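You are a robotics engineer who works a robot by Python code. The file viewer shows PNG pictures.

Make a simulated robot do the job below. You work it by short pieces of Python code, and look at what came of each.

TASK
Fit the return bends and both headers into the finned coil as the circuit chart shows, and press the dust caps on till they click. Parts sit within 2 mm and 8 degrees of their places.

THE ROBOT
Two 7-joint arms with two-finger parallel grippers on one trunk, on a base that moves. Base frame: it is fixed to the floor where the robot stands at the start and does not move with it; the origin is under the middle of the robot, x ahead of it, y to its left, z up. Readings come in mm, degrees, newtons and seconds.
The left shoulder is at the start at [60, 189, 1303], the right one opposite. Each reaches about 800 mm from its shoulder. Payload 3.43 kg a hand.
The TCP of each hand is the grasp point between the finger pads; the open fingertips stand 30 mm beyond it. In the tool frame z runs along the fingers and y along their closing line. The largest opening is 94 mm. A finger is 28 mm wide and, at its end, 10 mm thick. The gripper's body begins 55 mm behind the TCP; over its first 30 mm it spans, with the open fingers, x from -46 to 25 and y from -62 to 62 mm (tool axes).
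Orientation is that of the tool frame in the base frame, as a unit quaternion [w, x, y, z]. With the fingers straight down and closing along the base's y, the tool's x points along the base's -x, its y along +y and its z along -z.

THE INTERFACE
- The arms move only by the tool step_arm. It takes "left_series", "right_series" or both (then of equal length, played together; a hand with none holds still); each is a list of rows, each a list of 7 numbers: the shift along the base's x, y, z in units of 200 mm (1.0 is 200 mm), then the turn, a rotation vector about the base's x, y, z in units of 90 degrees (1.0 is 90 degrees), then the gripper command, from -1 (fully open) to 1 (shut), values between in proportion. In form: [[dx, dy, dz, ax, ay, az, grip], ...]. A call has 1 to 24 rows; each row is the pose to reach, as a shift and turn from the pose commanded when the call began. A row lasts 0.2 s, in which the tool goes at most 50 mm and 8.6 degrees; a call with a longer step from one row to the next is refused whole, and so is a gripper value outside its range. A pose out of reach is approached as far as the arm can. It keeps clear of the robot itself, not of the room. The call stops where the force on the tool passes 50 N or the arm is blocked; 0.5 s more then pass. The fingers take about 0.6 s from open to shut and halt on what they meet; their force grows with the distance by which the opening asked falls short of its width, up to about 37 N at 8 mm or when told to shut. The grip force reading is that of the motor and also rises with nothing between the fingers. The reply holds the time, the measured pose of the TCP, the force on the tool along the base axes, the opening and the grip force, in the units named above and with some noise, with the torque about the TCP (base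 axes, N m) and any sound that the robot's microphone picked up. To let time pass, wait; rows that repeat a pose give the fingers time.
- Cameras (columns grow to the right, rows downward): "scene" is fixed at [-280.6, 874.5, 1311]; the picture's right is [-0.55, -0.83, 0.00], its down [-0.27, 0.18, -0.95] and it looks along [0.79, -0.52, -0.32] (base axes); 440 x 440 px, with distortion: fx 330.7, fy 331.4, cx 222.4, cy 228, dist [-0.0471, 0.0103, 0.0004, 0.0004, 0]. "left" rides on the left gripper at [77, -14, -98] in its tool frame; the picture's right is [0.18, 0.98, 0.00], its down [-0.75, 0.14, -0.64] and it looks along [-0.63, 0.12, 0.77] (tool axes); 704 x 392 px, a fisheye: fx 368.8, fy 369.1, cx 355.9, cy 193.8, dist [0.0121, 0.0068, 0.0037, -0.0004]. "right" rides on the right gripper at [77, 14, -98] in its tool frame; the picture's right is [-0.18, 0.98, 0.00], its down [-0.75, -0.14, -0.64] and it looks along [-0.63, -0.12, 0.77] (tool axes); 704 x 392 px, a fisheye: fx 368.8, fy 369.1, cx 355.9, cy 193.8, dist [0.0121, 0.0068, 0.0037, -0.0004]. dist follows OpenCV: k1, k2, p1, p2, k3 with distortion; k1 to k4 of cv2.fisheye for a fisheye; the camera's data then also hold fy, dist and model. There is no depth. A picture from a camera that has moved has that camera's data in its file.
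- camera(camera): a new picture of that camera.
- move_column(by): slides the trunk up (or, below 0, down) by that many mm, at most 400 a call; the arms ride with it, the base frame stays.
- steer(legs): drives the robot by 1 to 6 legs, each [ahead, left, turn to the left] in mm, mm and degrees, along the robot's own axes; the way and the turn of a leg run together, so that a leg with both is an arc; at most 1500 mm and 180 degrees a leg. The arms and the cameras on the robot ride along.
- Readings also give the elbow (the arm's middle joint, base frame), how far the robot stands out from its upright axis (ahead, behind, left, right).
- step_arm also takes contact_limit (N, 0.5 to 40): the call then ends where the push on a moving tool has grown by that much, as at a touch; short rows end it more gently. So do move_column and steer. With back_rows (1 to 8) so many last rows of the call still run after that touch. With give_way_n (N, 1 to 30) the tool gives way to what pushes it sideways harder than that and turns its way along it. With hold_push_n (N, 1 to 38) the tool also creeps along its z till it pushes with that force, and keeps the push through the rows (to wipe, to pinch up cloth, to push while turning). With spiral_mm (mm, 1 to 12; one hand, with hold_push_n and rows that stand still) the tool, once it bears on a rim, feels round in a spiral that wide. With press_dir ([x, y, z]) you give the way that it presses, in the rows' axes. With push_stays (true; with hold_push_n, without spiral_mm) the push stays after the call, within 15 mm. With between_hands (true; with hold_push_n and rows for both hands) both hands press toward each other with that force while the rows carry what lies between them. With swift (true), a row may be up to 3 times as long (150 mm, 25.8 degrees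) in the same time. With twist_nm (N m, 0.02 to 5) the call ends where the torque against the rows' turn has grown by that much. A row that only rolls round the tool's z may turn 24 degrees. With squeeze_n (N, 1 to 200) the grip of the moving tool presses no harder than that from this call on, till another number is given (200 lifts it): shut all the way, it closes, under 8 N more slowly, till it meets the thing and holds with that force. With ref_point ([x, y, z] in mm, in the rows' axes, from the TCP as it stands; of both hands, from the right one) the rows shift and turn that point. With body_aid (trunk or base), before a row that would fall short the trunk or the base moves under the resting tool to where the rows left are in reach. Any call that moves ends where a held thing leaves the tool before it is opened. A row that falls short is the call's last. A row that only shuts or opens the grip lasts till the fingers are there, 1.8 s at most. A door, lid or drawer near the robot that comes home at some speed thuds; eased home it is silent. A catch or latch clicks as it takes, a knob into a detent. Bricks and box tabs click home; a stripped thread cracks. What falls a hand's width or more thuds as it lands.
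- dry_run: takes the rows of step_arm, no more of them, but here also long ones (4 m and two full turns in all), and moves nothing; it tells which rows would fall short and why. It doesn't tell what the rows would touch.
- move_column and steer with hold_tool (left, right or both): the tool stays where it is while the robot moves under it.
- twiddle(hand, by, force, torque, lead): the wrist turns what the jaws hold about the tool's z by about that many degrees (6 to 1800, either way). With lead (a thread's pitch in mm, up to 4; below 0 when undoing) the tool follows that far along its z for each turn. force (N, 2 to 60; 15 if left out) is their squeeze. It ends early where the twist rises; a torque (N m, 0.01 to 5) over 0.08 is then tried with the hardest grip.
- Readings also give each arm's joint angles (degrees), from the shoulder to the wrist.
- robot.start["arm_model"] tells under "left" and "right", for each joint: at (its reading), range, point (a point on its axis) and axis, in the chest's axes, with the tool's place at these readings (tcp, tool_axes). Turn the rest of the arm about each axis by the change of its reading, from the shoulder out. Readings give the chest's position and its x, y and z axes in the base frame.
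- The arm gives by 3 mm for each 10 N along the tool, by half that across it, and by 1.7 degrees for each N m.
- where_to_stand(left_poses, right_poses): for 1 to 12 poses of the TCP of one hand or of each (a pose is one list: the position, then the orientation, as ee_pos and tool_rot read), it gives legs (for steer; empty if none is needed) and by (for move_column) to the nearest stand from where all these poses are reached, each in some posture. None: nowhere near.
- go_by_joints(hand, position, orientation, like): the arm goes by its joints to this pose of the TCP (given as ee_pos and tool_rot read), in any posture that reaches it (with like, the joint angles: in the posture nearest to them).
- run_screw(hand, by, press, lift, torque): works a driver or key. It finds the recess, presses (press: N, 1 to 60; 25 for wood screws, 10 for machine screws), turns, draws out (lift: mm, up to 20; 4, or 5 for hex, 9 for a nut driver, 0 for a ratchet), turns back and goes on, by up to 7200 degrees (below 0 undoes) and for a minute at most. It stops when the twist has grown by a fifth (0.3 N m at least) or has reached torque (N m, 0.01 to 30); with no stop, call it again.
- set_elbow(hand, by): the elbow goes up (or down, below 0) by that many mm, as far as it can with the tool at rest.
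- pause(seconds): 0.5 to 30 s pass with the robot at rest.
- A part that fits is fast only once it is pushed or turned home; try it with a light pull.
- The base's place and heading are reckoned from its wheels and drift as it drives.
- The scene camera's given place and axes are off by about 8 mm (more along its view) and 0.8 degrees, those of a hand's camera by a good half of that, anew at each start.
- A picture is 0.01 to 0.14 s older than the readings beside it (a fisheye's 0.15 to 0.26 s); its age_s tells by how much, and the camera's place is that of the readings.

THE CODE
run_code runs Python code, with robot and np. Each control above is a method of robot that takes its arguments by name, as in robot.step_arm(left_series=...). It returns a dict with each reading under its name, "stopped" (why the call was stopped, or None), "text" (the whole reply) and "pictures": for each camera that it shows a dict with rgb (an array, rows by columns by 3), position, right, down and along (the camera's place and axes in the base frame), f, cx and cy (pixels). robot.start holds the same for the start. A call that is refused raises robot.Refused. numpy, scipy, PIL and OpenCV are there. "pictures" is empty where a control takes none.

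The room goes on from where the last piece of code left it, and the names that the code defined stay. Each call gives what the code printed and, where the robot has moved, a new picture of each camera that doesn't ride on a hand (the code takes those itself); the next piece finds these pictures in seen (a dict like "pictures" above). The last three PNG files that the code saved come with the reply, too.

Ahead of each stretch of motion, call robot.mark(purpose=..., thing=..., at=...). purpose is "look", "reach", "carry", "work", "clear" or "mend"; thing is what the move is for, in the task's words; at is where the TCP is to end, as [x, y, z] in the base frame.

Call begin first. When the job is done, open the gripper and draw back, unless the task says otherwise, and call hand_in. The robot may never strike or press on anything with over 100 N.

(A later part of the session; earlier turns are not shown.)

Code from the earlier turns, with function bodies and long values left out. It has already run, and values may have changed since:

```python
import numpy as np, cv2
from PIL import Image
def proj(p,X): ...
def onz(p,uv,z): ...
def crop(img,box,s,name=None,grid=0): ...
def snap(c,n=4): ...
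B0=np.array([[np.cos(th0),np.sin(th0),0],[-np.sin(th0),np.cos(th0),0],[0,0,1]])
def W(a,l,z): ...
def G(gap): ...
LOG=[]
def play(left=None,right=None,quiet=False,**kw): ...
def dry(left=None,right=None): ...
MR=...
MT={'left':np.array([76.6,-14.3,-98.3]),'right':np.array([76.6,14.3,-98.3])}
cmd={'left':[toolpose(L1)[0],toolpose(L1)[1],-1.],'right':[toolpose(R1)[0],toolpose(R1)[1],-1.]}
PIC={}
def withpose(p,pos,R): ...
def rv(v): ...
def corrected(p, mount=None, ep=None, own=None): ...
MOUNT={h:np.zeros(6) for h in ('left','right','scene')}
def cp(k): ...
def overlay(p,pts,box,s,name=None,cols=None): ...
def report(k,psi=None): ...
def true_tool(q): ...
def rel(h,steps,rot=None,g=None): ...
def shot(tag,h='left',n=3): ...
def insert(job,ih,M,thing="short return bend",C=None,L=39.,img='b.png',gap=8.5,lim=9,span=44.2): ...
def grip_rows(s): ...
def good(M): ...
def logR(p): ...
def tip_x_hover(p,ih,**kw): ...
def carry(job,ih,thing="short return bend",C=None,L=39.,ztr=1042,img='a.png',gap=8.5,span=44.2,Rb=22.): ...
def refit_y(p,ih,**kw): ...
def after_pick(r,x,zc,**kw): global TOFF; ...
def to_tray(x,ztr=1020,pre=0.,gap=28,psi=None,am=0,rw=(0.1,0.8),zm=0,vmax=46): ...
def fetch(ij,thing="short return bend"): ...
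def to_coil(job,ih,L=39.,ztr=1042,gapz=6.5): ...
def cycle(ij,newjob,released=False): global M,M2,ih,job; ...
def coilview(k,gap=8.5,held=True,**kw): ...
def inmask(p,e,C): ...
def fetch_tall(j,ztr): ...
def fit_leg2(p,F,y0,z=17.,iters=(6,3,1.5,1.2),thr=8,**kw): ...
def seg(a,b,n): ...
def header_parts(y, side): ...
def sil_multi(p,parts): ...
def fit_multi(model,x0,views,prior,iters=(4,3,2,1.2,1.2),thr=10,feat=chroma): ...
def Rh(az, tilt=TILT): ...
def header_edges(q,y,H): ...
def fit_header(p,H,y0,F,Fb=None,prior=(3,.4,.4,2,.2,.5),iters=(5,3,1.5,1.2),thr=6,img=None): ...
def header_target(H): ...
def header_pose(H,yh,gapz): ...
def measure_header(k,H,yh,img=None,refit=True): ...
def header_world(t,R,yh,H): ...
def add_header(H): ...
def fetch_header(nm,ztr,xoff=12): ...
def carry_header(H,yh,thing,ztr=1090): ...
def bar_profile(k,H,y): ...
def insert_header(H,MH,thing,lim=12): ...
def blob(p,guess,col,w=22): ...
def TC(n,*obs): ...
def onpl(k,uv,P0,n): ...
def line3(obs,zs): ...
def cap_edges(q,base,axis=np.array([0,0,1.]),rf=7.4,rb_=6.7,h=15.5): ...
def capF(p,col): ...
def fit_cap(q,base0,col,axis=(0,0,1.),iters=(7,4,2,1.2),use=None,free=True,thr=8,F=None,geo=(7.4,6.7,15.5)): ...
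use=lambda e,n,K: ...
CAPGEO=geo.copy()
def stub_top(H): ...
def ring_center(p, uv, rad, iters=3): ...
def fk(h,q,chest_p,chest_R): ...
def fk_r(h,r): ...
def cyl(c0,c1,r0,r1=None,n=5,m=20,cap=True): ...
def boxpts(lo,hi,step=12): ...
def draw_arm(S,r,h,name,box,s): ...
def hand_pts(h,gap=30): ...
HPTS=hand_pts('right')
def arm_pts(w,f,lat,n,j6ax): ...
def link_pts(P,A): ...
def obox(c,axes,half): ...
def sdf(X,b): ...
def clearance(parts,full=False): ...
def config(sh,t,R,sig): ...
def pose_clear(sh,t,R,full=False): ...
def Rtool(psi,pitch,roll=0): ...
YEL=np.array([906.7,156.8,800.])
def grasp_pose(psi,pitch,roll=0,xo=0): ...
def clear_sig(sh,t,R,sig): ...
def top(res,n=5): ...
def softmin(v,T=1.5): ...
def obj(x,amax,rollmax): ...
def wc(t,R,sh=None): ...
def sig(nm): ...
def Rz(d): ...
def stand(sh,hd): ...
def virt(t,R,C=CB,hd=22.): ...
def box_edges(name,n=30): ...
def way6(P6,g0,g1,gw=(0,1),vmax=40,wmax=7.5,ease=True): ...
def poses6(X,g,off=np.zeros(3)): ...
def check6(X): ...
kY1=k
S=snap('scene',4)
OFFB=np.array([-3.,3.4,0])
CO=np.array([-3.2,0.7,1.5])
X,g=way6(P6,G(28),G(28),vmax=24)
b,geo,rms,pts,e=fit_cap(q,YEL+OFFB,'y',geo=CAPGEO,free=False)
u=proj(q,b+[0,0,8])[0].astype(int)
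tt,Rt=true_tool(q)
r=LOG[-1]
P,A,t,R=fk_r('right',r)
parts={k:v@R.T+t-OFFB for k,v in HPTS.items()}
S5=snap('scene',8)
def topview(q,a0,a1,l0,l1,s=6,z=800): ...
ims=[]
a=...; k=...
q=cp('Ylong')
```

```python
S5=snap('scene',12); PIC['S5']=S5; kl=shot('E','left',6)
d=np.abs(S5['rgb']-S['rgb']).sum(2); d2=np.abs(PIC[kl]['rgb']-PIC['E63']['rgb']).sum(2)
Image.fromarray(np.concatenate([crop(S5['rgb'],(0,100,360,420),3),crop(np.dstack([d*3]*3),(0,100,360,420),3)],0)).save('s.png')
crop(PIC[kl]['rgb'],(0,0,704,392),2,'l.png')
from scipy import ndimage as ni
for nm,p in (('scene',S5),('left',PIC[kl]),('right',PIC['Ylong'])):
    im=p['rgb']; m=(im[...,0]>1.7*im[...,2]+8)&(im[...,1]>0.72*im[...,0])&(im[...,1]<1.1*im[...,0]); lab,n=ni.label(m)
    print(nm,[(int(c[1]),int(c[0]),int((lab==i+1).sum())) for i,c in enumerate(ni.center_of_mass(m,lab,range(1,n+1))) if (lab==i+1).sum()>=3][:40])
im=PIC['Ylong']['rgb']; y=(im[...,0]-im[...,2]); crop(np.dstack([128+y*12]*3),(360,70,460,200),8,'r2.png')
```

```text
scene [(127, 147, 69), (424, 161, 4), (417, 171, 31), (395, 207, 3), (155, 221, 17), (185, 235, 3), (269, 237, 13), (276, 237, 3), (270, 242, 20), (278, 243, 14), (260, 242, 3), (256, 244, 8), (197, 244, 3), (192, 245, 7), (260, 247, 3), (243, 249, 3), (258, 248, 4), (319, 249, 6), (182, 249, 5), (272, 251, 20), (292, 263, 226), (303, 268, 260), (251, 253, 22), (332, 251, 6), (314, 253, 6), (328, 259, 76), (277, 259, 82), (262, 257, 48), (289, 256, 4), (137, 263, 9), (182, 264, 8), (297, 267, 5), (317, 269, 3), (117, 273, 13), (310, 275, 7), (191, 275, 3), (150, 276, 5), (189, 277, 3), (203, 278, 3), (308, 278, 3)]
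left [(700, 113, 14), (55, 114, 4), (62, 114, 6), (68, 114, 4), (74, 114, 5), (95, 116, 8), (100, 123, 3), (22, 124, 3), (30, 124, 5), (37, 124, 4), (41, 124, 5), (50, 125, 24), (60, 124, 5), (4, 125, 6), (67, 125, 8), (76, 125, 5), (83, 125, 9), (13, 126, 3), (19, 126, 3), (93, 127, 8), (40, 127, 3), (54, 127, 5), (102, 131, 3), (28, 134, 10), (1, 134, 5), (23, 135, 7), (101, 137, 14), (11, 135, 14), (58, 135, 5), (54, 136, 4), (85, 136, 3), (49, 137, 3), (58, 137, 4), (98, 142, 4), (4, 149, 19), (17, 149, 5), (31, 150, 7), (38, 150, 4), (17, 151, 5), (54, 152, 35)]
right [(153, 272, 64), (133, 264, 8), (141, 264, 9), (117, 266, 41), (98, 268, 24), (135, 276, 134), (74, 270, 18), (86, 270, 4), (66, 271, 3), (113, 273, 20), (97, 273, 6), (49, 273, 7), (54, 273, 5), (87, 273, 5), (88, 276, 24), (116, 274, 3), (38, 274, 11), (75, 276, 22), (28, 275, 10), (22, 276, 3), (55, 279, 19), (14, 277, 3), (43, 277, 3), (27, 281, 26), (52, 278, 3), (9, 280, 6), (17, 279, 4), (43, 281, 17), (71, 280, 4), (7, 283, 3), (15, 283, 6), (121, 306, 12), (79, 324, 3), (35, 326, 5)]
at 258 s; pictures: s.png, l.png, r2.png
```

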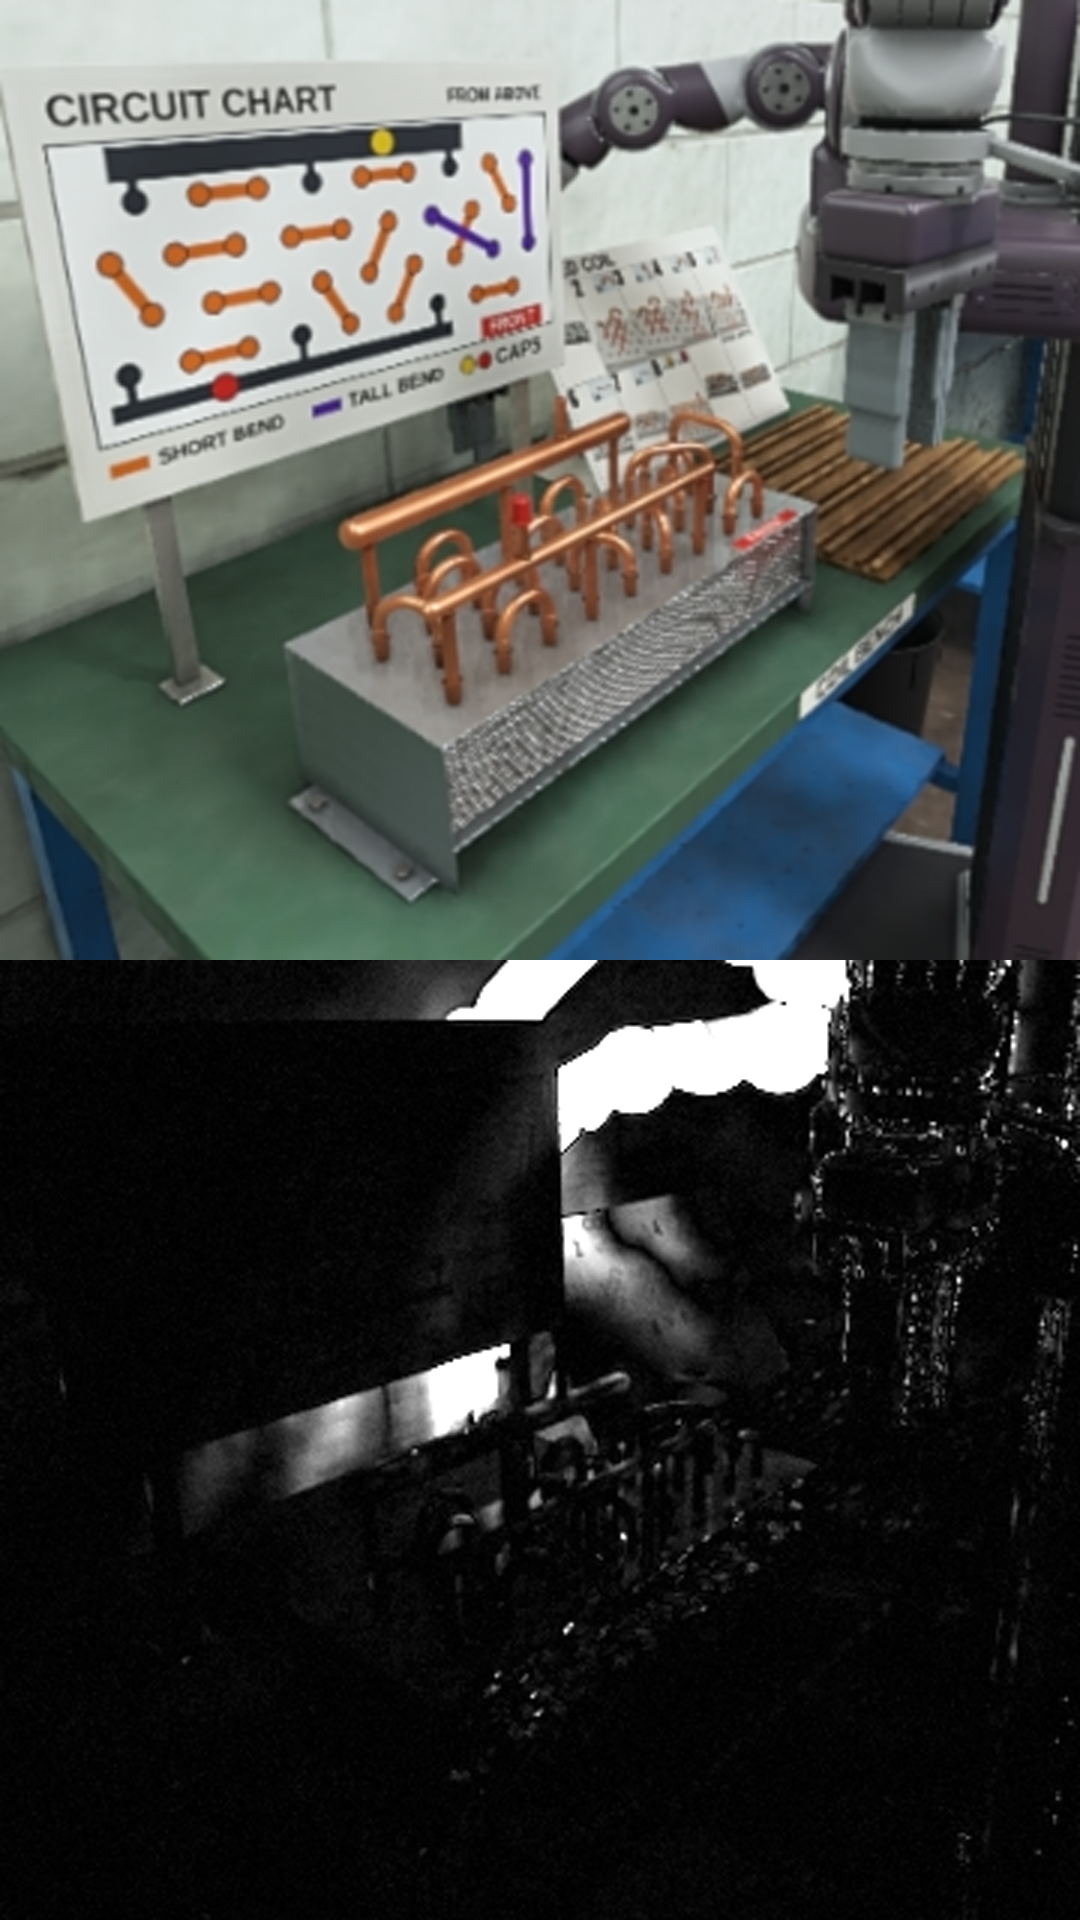

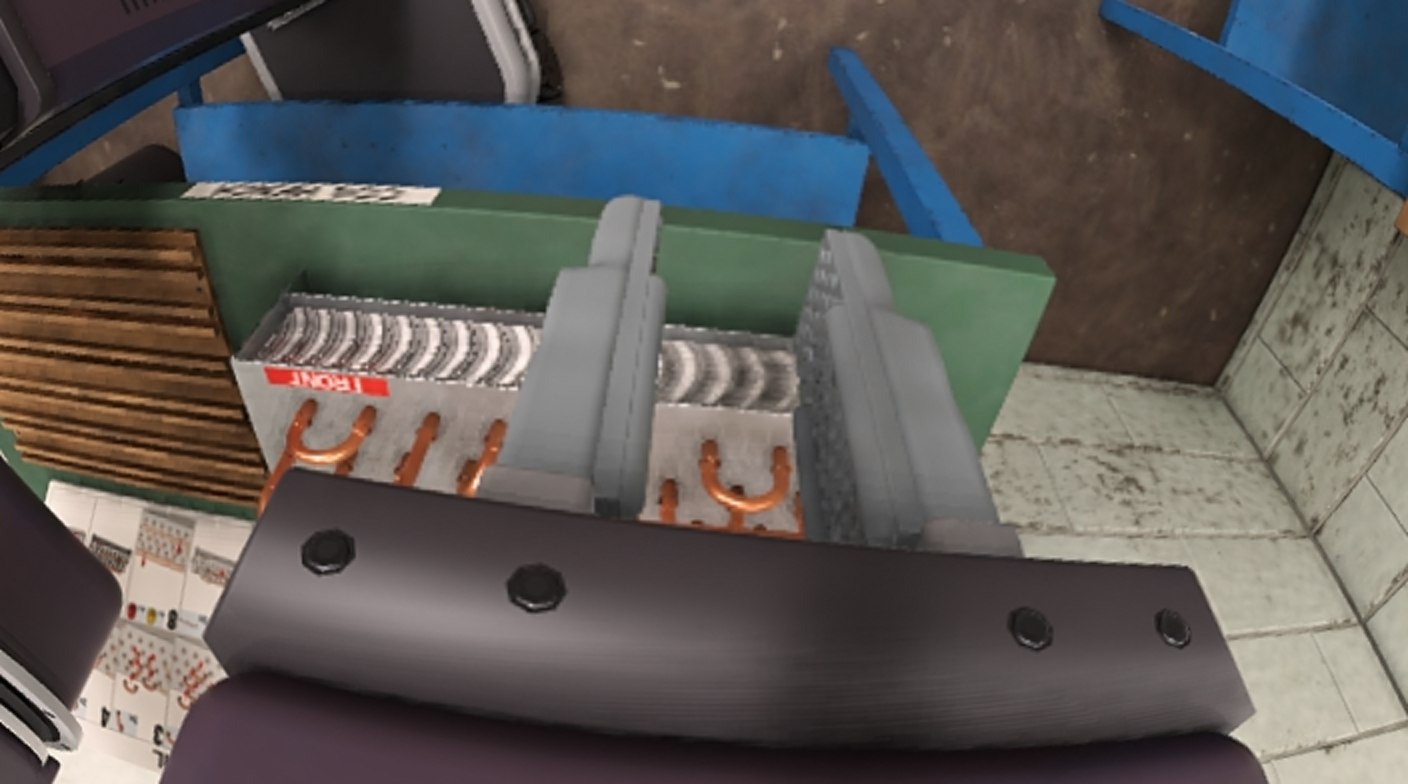

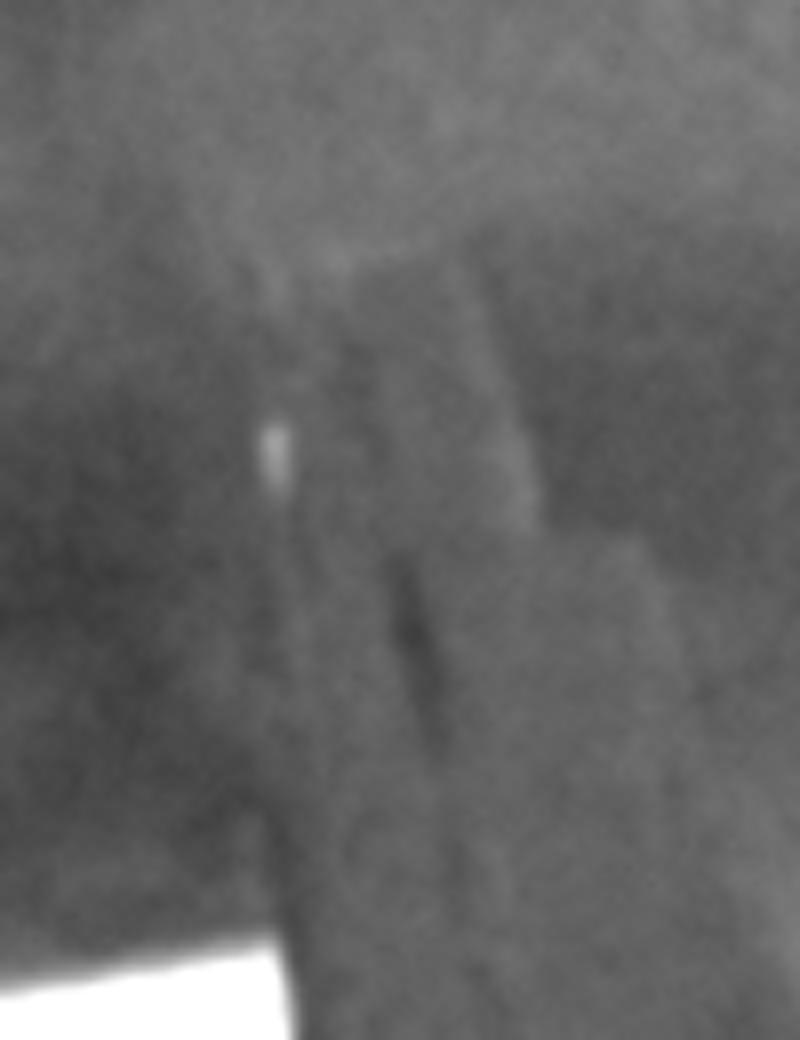

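```python
GM=np.ones((392,704),np.uint8)
cv2.fillPoly(GM,[np.array([[296,120],[318,116],[334,170],[335,270],[402,260],[391,104],[418,100],[427,137],[442,138],[468,232],[483,246],[574,234],[612,312],[640,392],[115,392],[148,283],[234,274],[246,259],[272,163],[288,158]],np.int32)],0)
def cam_at(t,R):
    m=MOUNT['right']; return withpose(PIC[kY1],t+R@(MT['right']+m[:3]),R@rv(m[3:])@MR['right'])
def vis(q,Pg):
    u=proj(q,Pg); ok=(u[:,0]>3)&(u[:,0]<700)&(u[:,1]>3)&(u[:,1]<388); ui=np.clip(u.astype(int),0,[703,391]); return ok&(GM[ui[:,1],ui[:,0]]>0)
A_,L_=np.meshgrid(np.arange(790,956,6.),np.arange(95,300,6.)); Pg=np.c_[A_.ravel(),L_.ravel(),np.full(A_.size,808.)]
seen0=vis(cp('Ylong'),Pg); wgt=np.exp(-(np.hypot(Pg[:,0]-906,Pg[:,1]-157)/110)**2)*(~seen0)
print(seen0.mean())
rng=np.random.default_rng(0); best=[]
import time; t0=time.time()
for i in range(1500):
    x=np.array([rng.uniform(865,905),rng.uniform(160,230),rng.uniform(900,1100),rng.uniform(80,125),rng.uniform(0,30),rng.uniform(-4,10)])
    R=Rtool(*x[3:]); sc=(wgt*vis(cam_at(x[:3],R),Pg)).sum()/wgt.sum()
    if sc<.75: continue
    try: res,feas,L=wc(x[:3],R)
    except Exception: continue
    if feas and min(res.values())>20: best.append((sc,min(res.values()),x))
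best.sort(key=lambda b:b[2][2]-400*b[0])
for b in best[:12]: print(round(b[0],2),round(b[1],1),np.round(b[2]))
print(len(best),time.time()-t0)
```

```text
0.4887755102040816
0.83 22.4 [878. 190. 944.  82.  21.  -3.]
0.81 20.6 [885. 210. 945.  90.  17.   8.]
0.78 22.8 [874. 211. 936.  87.  19.   5.]
0.78 26.1 [870. 206. 936.  93.  21.   3.]
0.8 21.3 [886. 210. 947.  84.  20.   0.]
0.78 20.7 [876. 216. 938.  97.  20.   9.]
0.76 24.8 [872. 197. 935.  96.  16.   3.]
0.77 25.0 [869. 200. 945. 100.  16.   6.]
0.77 26.2 [890. 209. 947.  85.  22.  -0.]
0.81 23.5 [873. 212. 962. 106.  20.   6.]
0.79 26.8 [877. 215. 955.  83.  20.   7.]
0.77 25.0 [898. 213. 949.  81.  20.   2.]
170 5.075040102005005
at 258 s; pictures: none, as the robot has not moved
```

```python
P6=[(905,152.5,868,89,-2.3,-1.5),(895,166,908,88,6,1),(880,200,950,86,20,2.5)]
X,g=way6(P6,G(28),G(28),vmax=26,wmax=5); check6(X); d=dry(right=poses6(X,g,CO)); print(d)
if min(min(wc(x[:3],Rtool(*x[3:]))[0].values()) for x in X)>17 and 'every row' in d:
    robot.mark(purpose='look',thing='yellow dust cap',at=[float(x) for x in np.round(W(*X[-1][:3]))])
    r=play(right=poses6(X,g,CO))
    k=shot('Y','right',5); kY4=k; report(k); crop(PIC[k]['rgb']*1.5,(0,0,704,392),2,'r.png'); print(LOG[-1]['right_joint angles'])
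```

```text
[903.5 154.3 874.5  88.9  -1.1  -1.1] [('fore0', 'chart', 19.3), ('body', 'wall', 24.5), ('body', 'sheet', 26.0)] [36.0, 48.0]
[900.4 158.  887.2  88.6   1.4  -0.2] [('fore0', 'chart', 22.0), ('body', 'sheet', 25.3), ('body', 'wall', 26.7)] [36.0, 50.0]
[897.1 162.7 900.5  88.2   4.2   0.6] [('body', 'sheet', 24.9), ('fore0', 'chart', 25.3), ('wrist', 'sheet', 28.6)] [34.0, 50.0]
[893.7 168.4 912.5  87.8   7.2   1.2] [('body', 'sheet', 25.3), ('fore0', 'chart', 27.2), ('flange', 'sheet', 29.9)] [32.0, 52.0]
[890.3 175.3 923.2  87.4  10.3   1.7] [('body', 'sheet', 26.7), ('fore0', 'chart', 28.3), ('flange', 'sheet', 30.0)] [32.0, 54.0]
[886.9 183.  932.7  87.   13.4   2.1] [('body', 'sheet', 29.1), ('fore0', 'chart', 29.6), ('flange', 'sheet', 31.5)] [30.0, 54.0]
[883.4 191.4 941.5  86.5  16.7   2.3] [('fore0', 'chart', 31.1), ('body', 'sheet', 31.9), ('flange', 'sheet', 32.7)] [28.0, 54.0]
[881.1 197.1 947.2  86.2  18.9   2.4] [('fore0', 'chart', 30.1), ('flange', 'sheet', 34.1), ('body', 'sheet', 34.2)] [28.0, 56.0]
[880.  200.  950.   86.   20.    2.5] [('fore0', 'chart', 30.4), ('flange', 'sheet', 35.0), ('body', 'sheet', 35.2)] [28.0, 56.0]
every row is in reach
right t 259.6 pos [876.94 200.82 951.4 ] F [ 0.06 -0.13 -0.5 ] T [-0.01  0.01 -0.05] gap 27.8 0.1 | stop: None ["right joints allow a turn about the tool's z of: [70.0, -280.0]"]
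Y69 tool [877.14 200.92 951.08] off cmd [ 0.34  0.22 -0.42] [-0.16 -0.08 -0.24]
[-17.3, 72.0, 0.5, 74.8, 39.3, 25.6, 99.1]
at 260 s; pictures: scene, r.png
```

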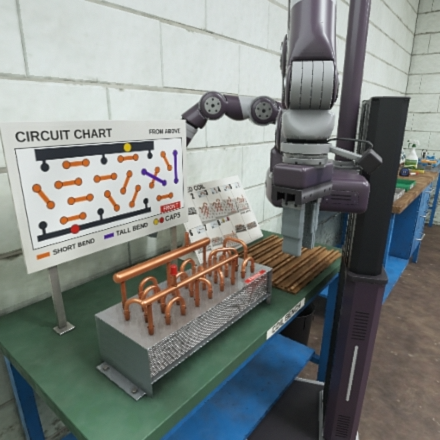

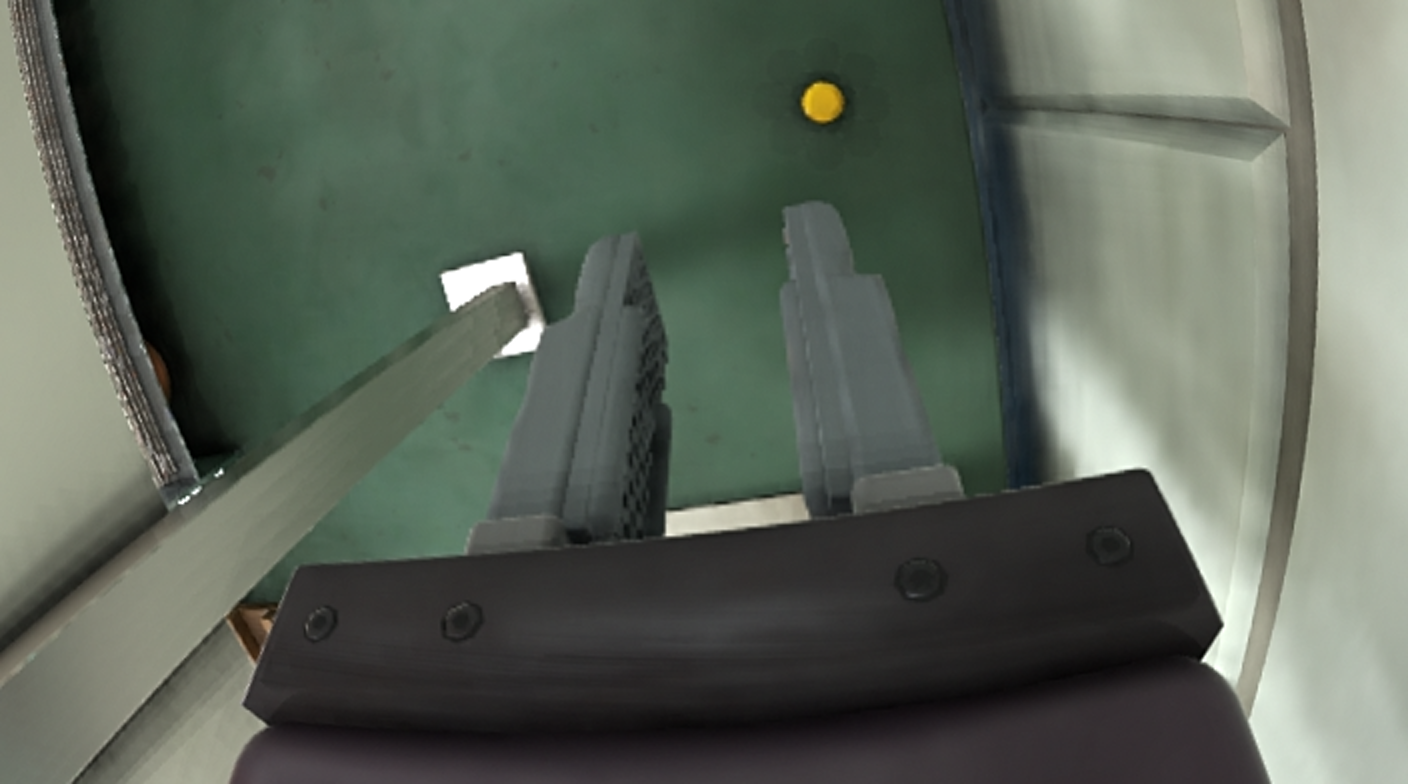

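```python
q=cp(kY4); b0=onz(q,[411,51],812); b0=np.ravel(b0); b0[2]=800
b,geo,rms,pts,e=fit_cap(q,b0,'y',geo=CAPGEO,free=False); print(b,geo,rms,len(pts))
b2,geo,rms,pts,e=fit_cap(q,b0,'y',geo=CAPGEO,free=True); print(b2,geo,rms,len(pts))
overlay(q,[pts,e],(390,30,432,72),20,'r2.png')
print(onz(q,[[261,126.5],[220.5,136]],803),q['position'])
S6=snap('scene',8); qs=corrected(S6); u=proj(qs,[b+[0,0,8],YEL+[0,0,8]]); print(u); overlay(qs,[u],(100,215,200,295),10,'s.png')
crop(q['rgb']*1.5,(20,100,160,320),5,'r3.png')
```

```text
[908.62 243.11 800.  ] [ 7.25  6.8  16.57] 0.5676850437415589 13
[908.56 242.91 800.  ] [ 7.78  7.55 16.67] 0.15300303243172048 34
[[786.5  213.85 803.  ]
 [749.75 215.03 803.  ]] [ 898.12  239.25 1069.32]
[[137.26 266.2 ]
 [155.93 258.83]]
at 260 s; pictures: r2.png, s.png, r3.png
```

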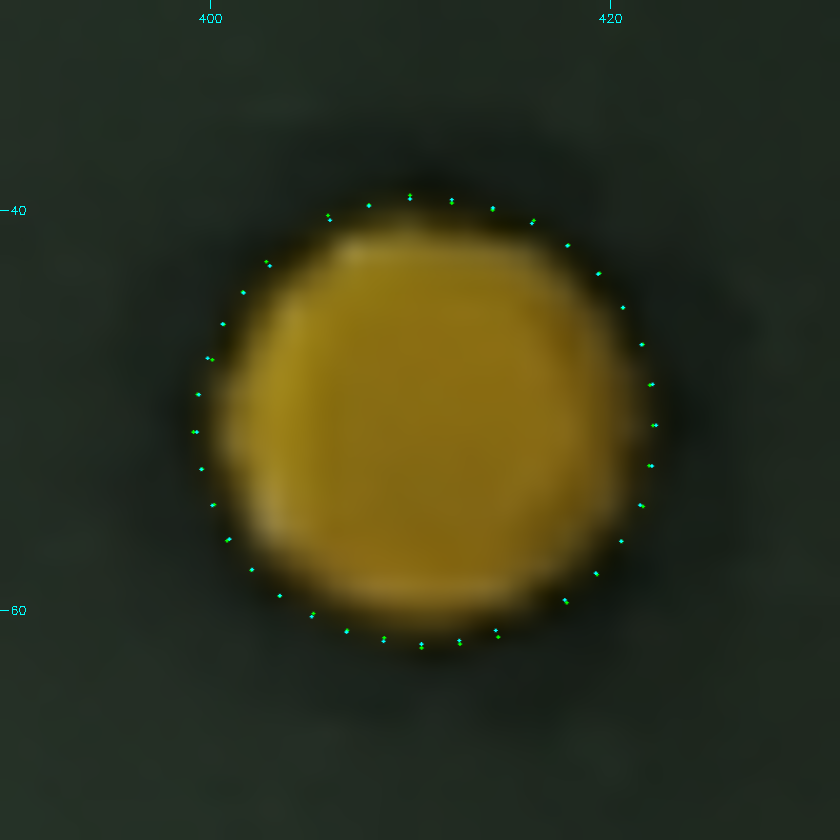

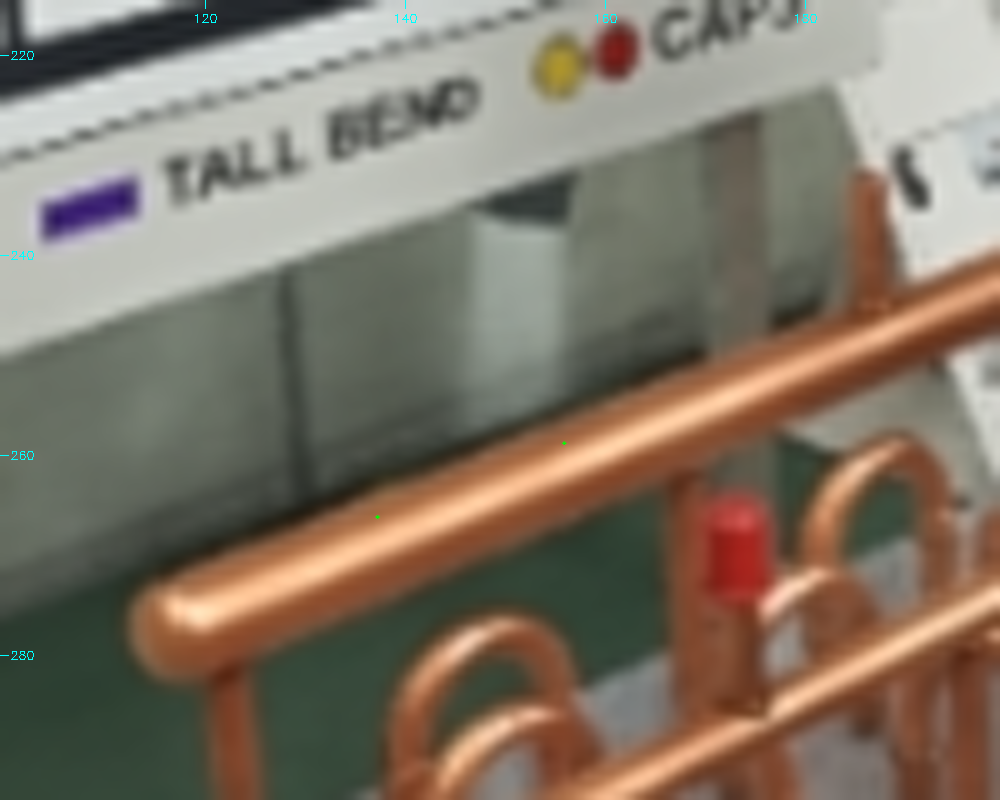

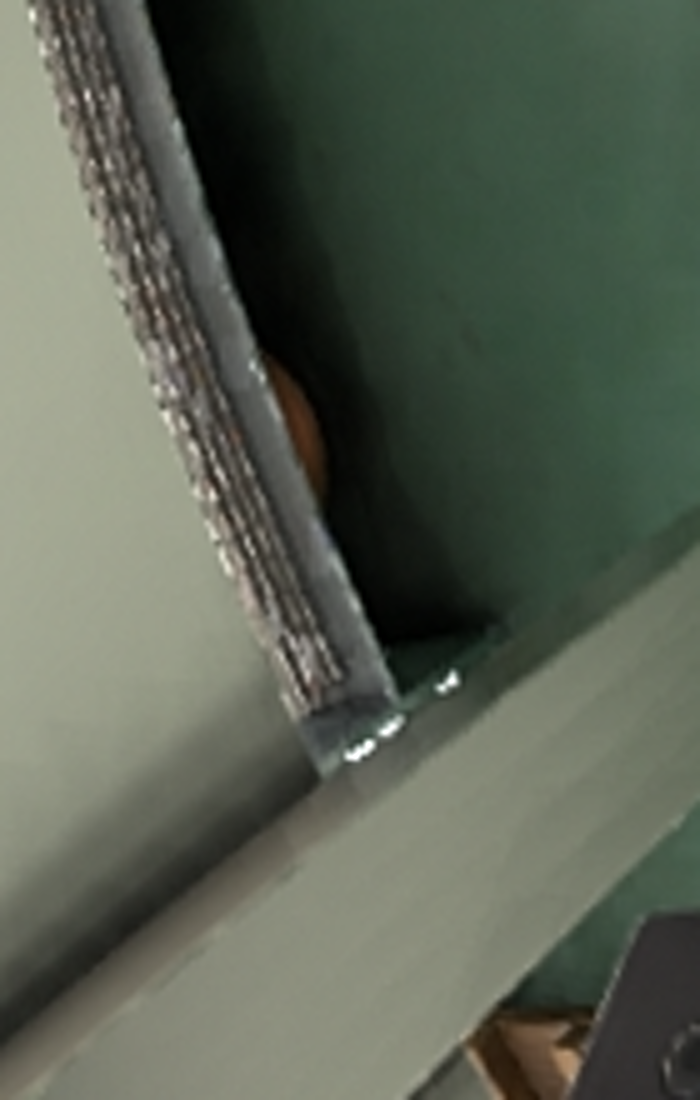

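```python
YEL2=np.array([909.5,238.5,800.])
def grasp2(psi,pitch,roll,xo=-4,hc=2.5,c=None):
    c=YEL2 if c is None else c; R=Rtool(psi,pitch,roll)
    tips=np.array([[x,y,30.] for x in(-14,14) for y in(-24,24)]); p=np.array([xo,0,30.])
    dz=(R@p)[2]-(tips@R.T)[:,2].min()
    return c+[0,0,hc+dz]-R@p,R,hc+dz
out=[]
for pitch in (16,18,20,22,24,26,28):
    bst=[]
    for psi in (80,84,88,92,96):
        for roll in (-4,-2,0,2):
            t,R,h=grasp2(psi,pitch,roll); res,feas,L=wc(t,R); bst.append((min(res.values()),psi,roll,h,t,res,feas,L))
    bst.sort(key=lambda b:-b[0])
    for b in bst[:2]+[x for x in bst if x[2]==0][:1]: print(pitch,b[1],b[2],round(b[3],1),np.round(b[4],1),[(k[0],k[1],float(v)) for k,v in top(b[5],4)],[float(v) for v in b[6][:1]+b[6][-1:]],round(b[7]))
```

```text
16 88 0 5.3 [909.3 234.1 835.2] [('body', 'wall', 18.7), ('fore0', 'chart', 19.9), ('fore', 'chart', 21.6), ('wrist', 'wall', 25.7)] [] 327
16 92 -2 6.1 [908.6 234.  836. ] [('body', 'wall', 18.7), ('fore', 'chart', 19.8), ('fore0', 'chart', 20.7), ('yoke', 'sheet', 27.4)] [] 324
16 88 0 5.3 [909.3 234.1 835.2] [('body', 'wall', 18.7), ('fore0', 'chart', 19.9), ('fore', 'chart', 21.6), ('wrist', 'wall', 25.7)] [] 327
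18 84 0 5.6 [908.9 233.1 835.4] [('body', 'wall', 18.8), ('yoke', 'sheet', 20.8), ('fore', 'sheet', 21.3), ('fore0', 'chart', 21.4)] [30.0, 36.0] 319
18 88 0 5.6 [909.3 233.  835.4] [('body', 'wall', 18.7), ('yoke', 'sheet', 20.2), ('fore', 'sheet', 20.5), ('fore0', 'chart', 23.9)] [] 323
18 84 0 5.6 [908.9 233.1 835.4] [('body', 'wall', 18.8), ('yoke', 'sheet', 20.8), ('fore', 'sheet', 21.3), ('fore0', 'chart', 21.4)] [30.0, 36.0] 319
20 84 -2 6.7 [907.8 232.1 836.2] [('yoke', 'sheet', 16.9), ('fore0', 'chart', 17.7), ('fore', 'sheet', 19.0), ('body', 'wall', 22.2)] [28.0, 44.0] 310
20 88 -4 7.5 [907.2 232.1 837. ] [('fore0', 'chart', 16.0), ('yoke', 'sheet', 17.9), ('fore', 'sheet', 20.2), ('fore', 'chart', 21.3)] [28.0, 46.0] 308
20 80 0 5.9 [908.4 232.1 835.5] [('yoke', 'sheet', 15.7), ('fore', 'sheet', 17.5), ('fore0', 'chart', 18.7), ('body', 'wall', 19.7)] [28.0, 44.0] 312
22 84 -4 7.8 [906.6 231.3 837. ] [('yoke', 'sheet', 14.6), ('fore0', 'chart', 16.1), ('fore', 'sheet', 17.9), ('fore', 'chart', 21.6)] [28.0, 50.0] 301
22 80 -2 7.0 [907.2 231.3 836.3] [('yoke', 'sheet', 14.5), ('fore', 'sheet', 17.4), ('fore0', 'chart', 17.6), ('fore', 'chart', 22.6)] [28.0, 48.0] 303
22 80 0 6.2 [908.2 231.1 835.6] [('yoke', 'sheet', 9.6), ('fore', 'sheet', 12.0), ('body', 'wall', 20.2), ('fore0', 'chart', 22.2)] [28.0, 46.0] 308
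24 80 -4 8.1 [906.  230.5 837.1] [('yoke', 'sheet', 12.4), ('fore0', 'chart', 16.1), ('fore', 'sheet', 16.6), ('wrist', 'sheet', 17.5)] [28.0, 52.0] 295
24 84 -4 8.1 [906.5 230.2 837.1] [('yoke', 'sheet', 7.8), ('fore', 'sheet', 11.8), ('wrist', 'sheet', 16.8), ('fore0', 'chart', 19.4)] [28.0, 52.0] 297
24 80 0 6.6 [908.  230.1 835.6] [('yoke', 'sheet', 5.6), ('fore', 'sheet', 7.6), ('wrist', 'sheet', 17.0), ('body', 'wall', 20.7)] [28.0, 48.0] 304
26 80 -4 8.4 [905.8 229.5 837. ] [('yoke', 'sheet', 7.1), ('wrist', 'sheet', 10.2), ('fore', 'sheet', 13.4), ('fore0', 'chart', 19.6)] [28.0, 54.0] 291
26 84 -4 8.4 [906.4 229.2 837. ] [('yoke', 'sheet', 3.8), ('fore', 'sheet', 7.8), ('wrist', 'sheet', 9.3), ('fore0', 'chart', 22.8)] [28.0, 54.0] 294
26 84 0 6.9 [908.5 229.  835.6] [('fore', 'sheet', 1.3), ('yoke', 'sheet', 1.3), ('wrist', 'sheet', 12.4), ('body', 'wall', 20.0)] [28.0, 50.0] 304
28 80 -2 7.9 [906.6 228.3 836.3] [('yoke', 'sheet', 2.1), ('wrist', 'sheet', 2.5), ('fore', 'sheet', 6.2), ('body', 'wall', 24.8)] [28.0, 54.0] 292
28 84 -4 8.7 [906.3 228.3 837. ] [('yoke', 'sheet', 1.7), ('wrist', 'sheet', 1.7), ('fore', 'sheet', 7.0), ('fore0', 'chart', 26.3)] [28.0, 56.0] 291
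28 84 0 7.2 [908.4 228.  835.6] [('fore', 'sheet', -1.4), ('yoke', 'sheet', -0.3), ('wrist', 'sheet', 7.5), ('body', 'wall', 20.3)] [28.0, 50.0] 301
at 260 s; pictures: none, as the robot has not moved
```

```python
bst=[]
for pitch in (18,18.5,19,19.5):
    for psi in (80,82,84,86):
        for roll in (-1.5,-.7,0):
            t,R,h=grasp2(psi,pitch,roll); res,feas,L=wc(t,R)
            if L<=316: bst.append((min(res.values()),psi,pitch,roll,h,t,res,feas,L))
bst.sort(key=lambda b:-b[0])
for b in bst[:6]: print(b[1:4],round(b[4],1),np.round(b[5],1),[(k[0],k[1],float(v)) for k,v in top(b[6],4)],[float(v) for v in b[7][:1]+b[7][-1:]],round(b[8]))
GO=bst[0][1:4]; tg,Rg,_=grasp2(*GO)
pre=tg+[-1,-5,33]
P6=[(880,200,950,86,20,2.5),(897,216,905,84,19.3,0.8),np.r_[pre,GO]]
CO=np.array([-1.3,4.3,0.6]); P6[0]=np.r_[B0@cmd['right'][0]-CO,86,20,2.5]
X,g=way6(P6,G(28),G(28),vmax=22,wmax=5); check6(X); print(dry(right=poses6(np.r_[X,[np.r_[tg,GO]],[np.r_[tg-[0,0,4],GO]]],np.r_[g,g[-2:]],CO)))
```

```text
(84, 19, -0.7) 6.0 [908.5 232.6 835.7] [('yoke', 'sheet', 18.3), ('fore0', 'chart', 18.4), ('fore', 'sheet', 19.7), ('body', 'wall', 20.0)] [28.0, 42.0] 315
(82, 19, 0) 5.8 [908.7 232.6 835.4] [('yoke', 'sheet', 18.3), ('body', 'wall', 19.2), ('fore', 'sheet', 19.6), ('fore0', 'chart', 19.8)] [28.0, 40.0] 316
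(86, 18.5, -1.5) 6.3 [908.3 232.8 836. ] [('fore0', 'chart', 18.2), ('yoke', 'sheet', 20.3), ('body', 'wall', 21.1), ('fore', 'sheet', 21.6)] [28.0, 40.0] 316
(86, 19, -1.5) 6.3 [908.3 232.6 836. ] [('fore0', 'chart', 18.2), ('yoke', 'sheet', 18.5), ('fore', 'sheet', 19.9), ('body', 'wall', 21.1)] [28.0, 42.0] 315
(80, 18.5, 0) 5.7 [908.5 232.9 835.4] [('fore0', 'chart', 17.7), ('body', 'wall', 19.3), ('yoke', 'sheet', 20.9), ('fore', 'chart', 21.3)] [28.0, 40.0] 316
(82, 19.5, -0.7) 6.1 [908.3 232.4 835.7] [('yoke', 'sheet', 17.5), ('fore0', 'chart', 18.6), ('fore', 'sheet', 19.2), ('body', 'wall', 20.3)] [28.0, 42.0] 313
[881.1 199.4 944.3  85.6  19.9   2.3] [('fore0', 'chart', 30.5), ('flange', 'sheet', 33.4), ('body', 'sheet', 35.1)] [28.0, 56.0]
[886.9 205.4 931.   84.9  19.7   1.8] [('fore0', 'chart', 27.7), ('wrist', 'sheet', 30.3), ('flange', 'sheet', 34.8)] [28.0, 54.0]
[893.  211.7 916.2  84.3  19.4   1.2] [('fore0', 'chart', 23.3), ('wrist', 'sheet', 25.8), ('fore', 'chart', 32.3)] [28.0, 54.0]
[898.4 217.5 900.8  83.9  19.3   0.6] [('fore0', 'chart', 20.8), ('wrist', 'sheet', 23.6), ('body', 'wall', 28.7)] [28.0, 52.0]
[903.1 222.7 884.9  83.9  19.1  -0. ] [('fore0', 'chart', 18.5), ('wrist', 'sheet', 24.2), ('body', 'wall', 24.6)] [28.0, 50.0]
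[906.1 226.  874.1  84.   19.   -0.5] [('fore0', 'chart', 17.4), ('body', 'wall', 22.2), ('yoke', 'sheet', 23.7)] [28.0, 48.0]
[907.5 227.6 868.7  84.   19.   -0.7] [('fore0', 'chart', 16.5), ('body', 'wall', 21.0), ('yoke', 'sheet', 22.4)] [28.0, 48.0]
every row is in reach
at 260 s; pictures: scene
```

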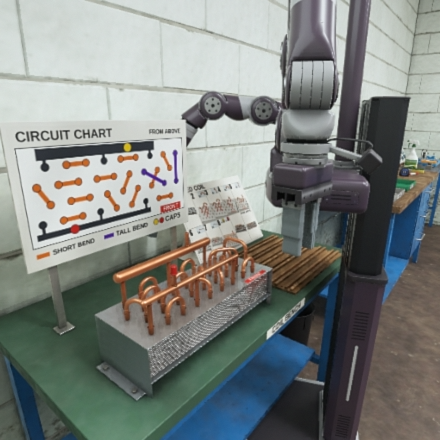

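```python
GO=(82,19,0); tg,Rg,_=grasp2(*GO); pre=tg+[-1,-6,31]; CO=np.array([-0.8,2.2,0.5])
P6=[np.r_[B0@cmd['right'][0]-CO,86,20,2.5],(897,215,905,83.5,19.3,1),np.r_[pre,GO]]
X,g=way6(P6,G(28),G(28),vmax=22,wmax=5); print(min(min(wc(x[:3],Rtool(*x[3:]))[0].values()) for x in X))
robot.mark(purpose='reach',thing='yellow dust cap',at=[float(x) for x in np.round(W(*(tg+CO)))])
r=play(right=poses6(X,g,CO))
k=shot('Y','right',6); kY5=k; report(k); crop(PIC[k]['rgb']*1.5,(0,0,704,392),2,'r.png'); print(LOG[-1]['right_joint angles'])
q=cp(k); b,geo,rms,pts,e=fit_cap(q,YEL2+[0,2,0],'y',geo=CAPGEO,free=True); print(b,geo,rms,len(pts))
u=proj(q,b+[0,0,8])[0].astype(int); overlay(q,[pts,e],(u[0]-40,u[1]-40,u[0]+40,u[1]+40),10,'r2.png')
tt,Rt=true_tool(q); print('cap in tool',Rt.T@(b-tt))
r=LOG[-1]; P,A,t,R=fk_r('right',r); parts={k:v@R.T+t-CO for k,v in HPTS.items()}; parts.update({k:v-CO for k,v in link_pts(P,A).items()}); print(top(clearance(parts,True),6),np.degrees(np.arcsin(-A[4][2])))
```

```text
17.235255183027338
right t 261.5 pos [907.11 227.63 868.3 ] F [-0.25 -0.13  0.4 ] T [0.   0.04 0.02] gap 27.8 0.1 | stop: None ["right joints allow a turn about the tool's z of: [50.0, -290.0]"]
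Y70 tool [908.06 228.54 867.33] off cmd [ 1.19 -0.23  0.4 ] [-0.44  0.04 -0.  ]
[-18.8, 95.7, -6.0, 48.4, 24.8, 29.8, 119.2]
[909.51 239.74 800.  ] [ 7.38  7.07 16.84] 0.19390177059731895 33
cap in tool [-10.72  -0.16  67.42]
[(('fore0', 'chart'), np.float64(16.5)), (('body', 'wall'), np.float64(20.4)), (('fore', 'chart'), np.float64(25.5)), (('wrist', 'sheet'), np.float64(28.0)), (('yoke', 'sheet'), np.float64(28.2)), (('cam', 'wall'), np.float64(33.2))] 48.10115781756866
at 261 s; pictures: scene, r.png, r2.png
```

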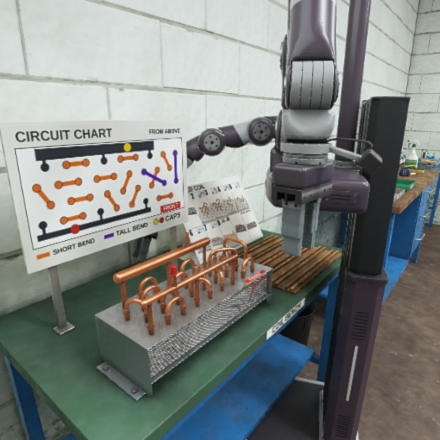

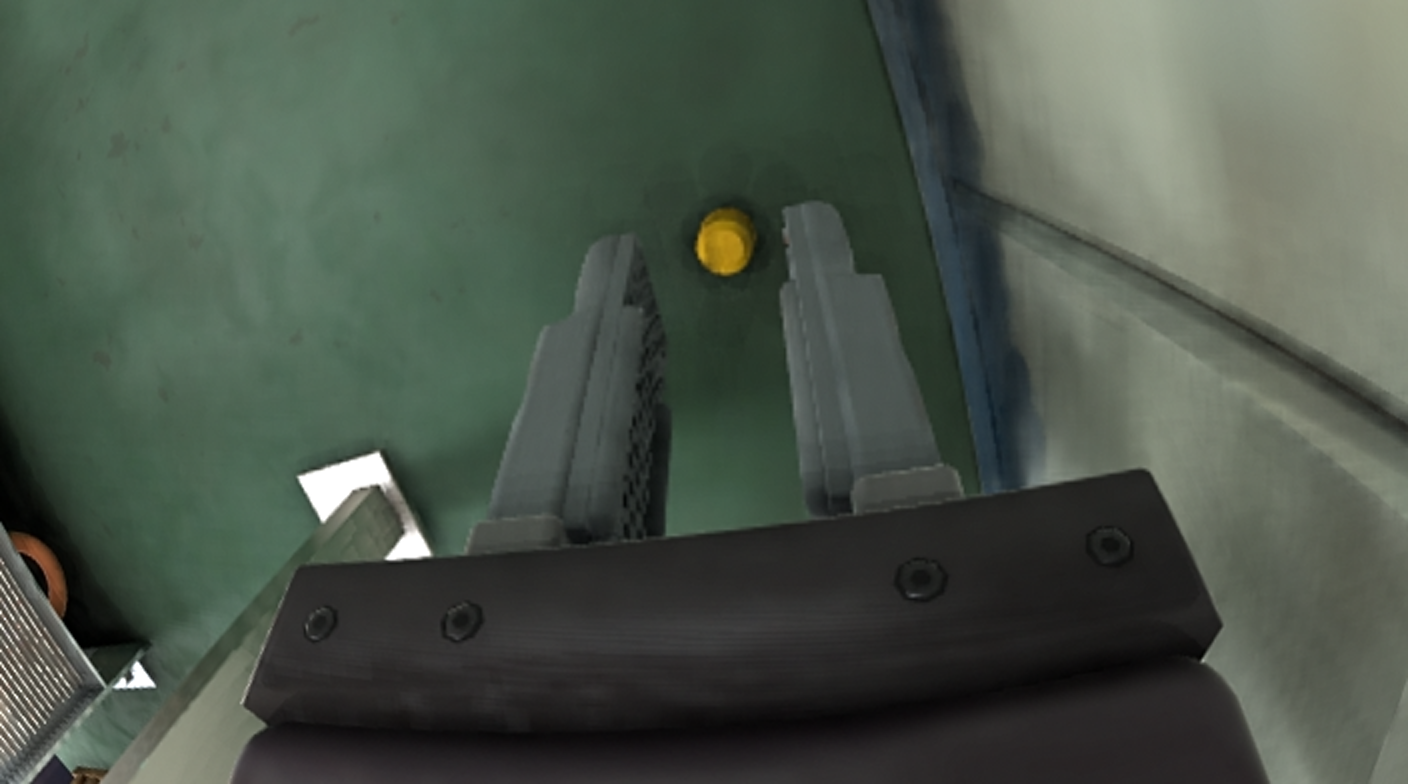

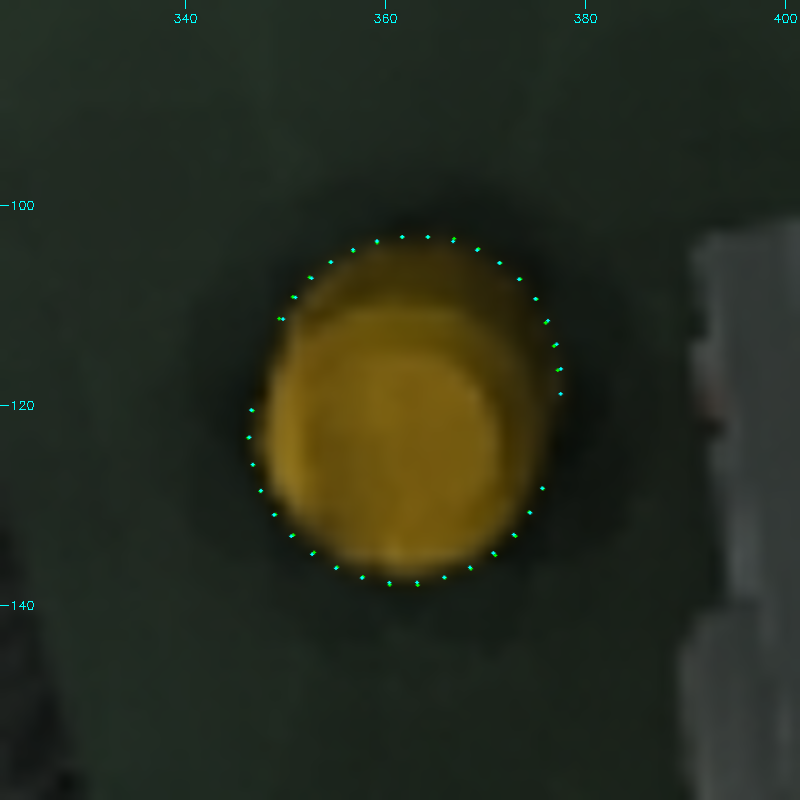

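```python
tg,Rg,_=grasp2(*GO,c=b,hc=2.5); tm=(tt+B0@np.array(LOG[-1]['right_ee_pos']))/2; tm[:2]=tt[:2]; d=tg-tm; print(d)
rows=rel('right',[d*f for f in (.25,.58,.85,1)])
r=play(right=rows)
k=shot('Y','right',4); kY6=k; report(k); q=cp(k); b6,geo,rms,pts,e=fit_cap(q,b,'y',geo=CAPGEO,free=True); tt6,Rt6=true_tool(q); cin=Rt6.T@(b6-tt6); print(b6,geo,rms,len(pts),'in tool',cin)
if len(pts)>20 and abs(cin[1])<2.5 and abs(cin[0]+6)<4 and np.linalg.norm(LOG[-1]['right_ft_force'])<4:
    p0,R0_,g0=cmd['right']; r=play(right=[(p0,R0_,G(16)),(p0,R0_,1.),(p0,R0_,1.)])
    k=shot('Y','right',6); kY7=k; report(k)
Image.fromarray(np.concatenate([crop(PIC[kk]['rgb']*1.8,(290,90,440,230),5) for kk in (kY6,k)],1)).save('r.png'); print(LOG[-1]['right_joint angles'])
```

```text
[  0.61   5.27 -32.39]
right t 262.8 pos [907.78 232.79 834.2 ] F [ 0.06 -0.44 -0.3 ] T [-0.04 -0.01  0.03] gap 27.8 0.0 | stop: None ["right joints allow a turn about the tool's z of: [40.0, -300.0]"]
Y71 tool [908.37 233.88 834.83] off cmd [ 0.89 -0.17  0.3 ] [-0.32 -0.    0.  ]
[909.17 239.77 800.  ] [ 7.68  6.79 16.65] 0.20063302993382592 32 in tool [-5.52 -0.06 34.9 ]
right t 263.7 pos [907.62 233.58 834.1 ] F [-0.22 -0.03 -0.2 ] T [-0.01 -0.02  0.  ] gap 12.2 36.6 | stop: None ["right joints allow a turn about the tool's z of: [40.0, -300.0]"]
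Y72 tool [908.35 234.31 834.72] off cmd [0.87 0.26 0.19] [-0.54  0.11  0.02]
[-19.3, 107.9, -9.6, 33.4, 20.6, 35.7, 124.6]
at 264 s; pictures: scene, r.png
```

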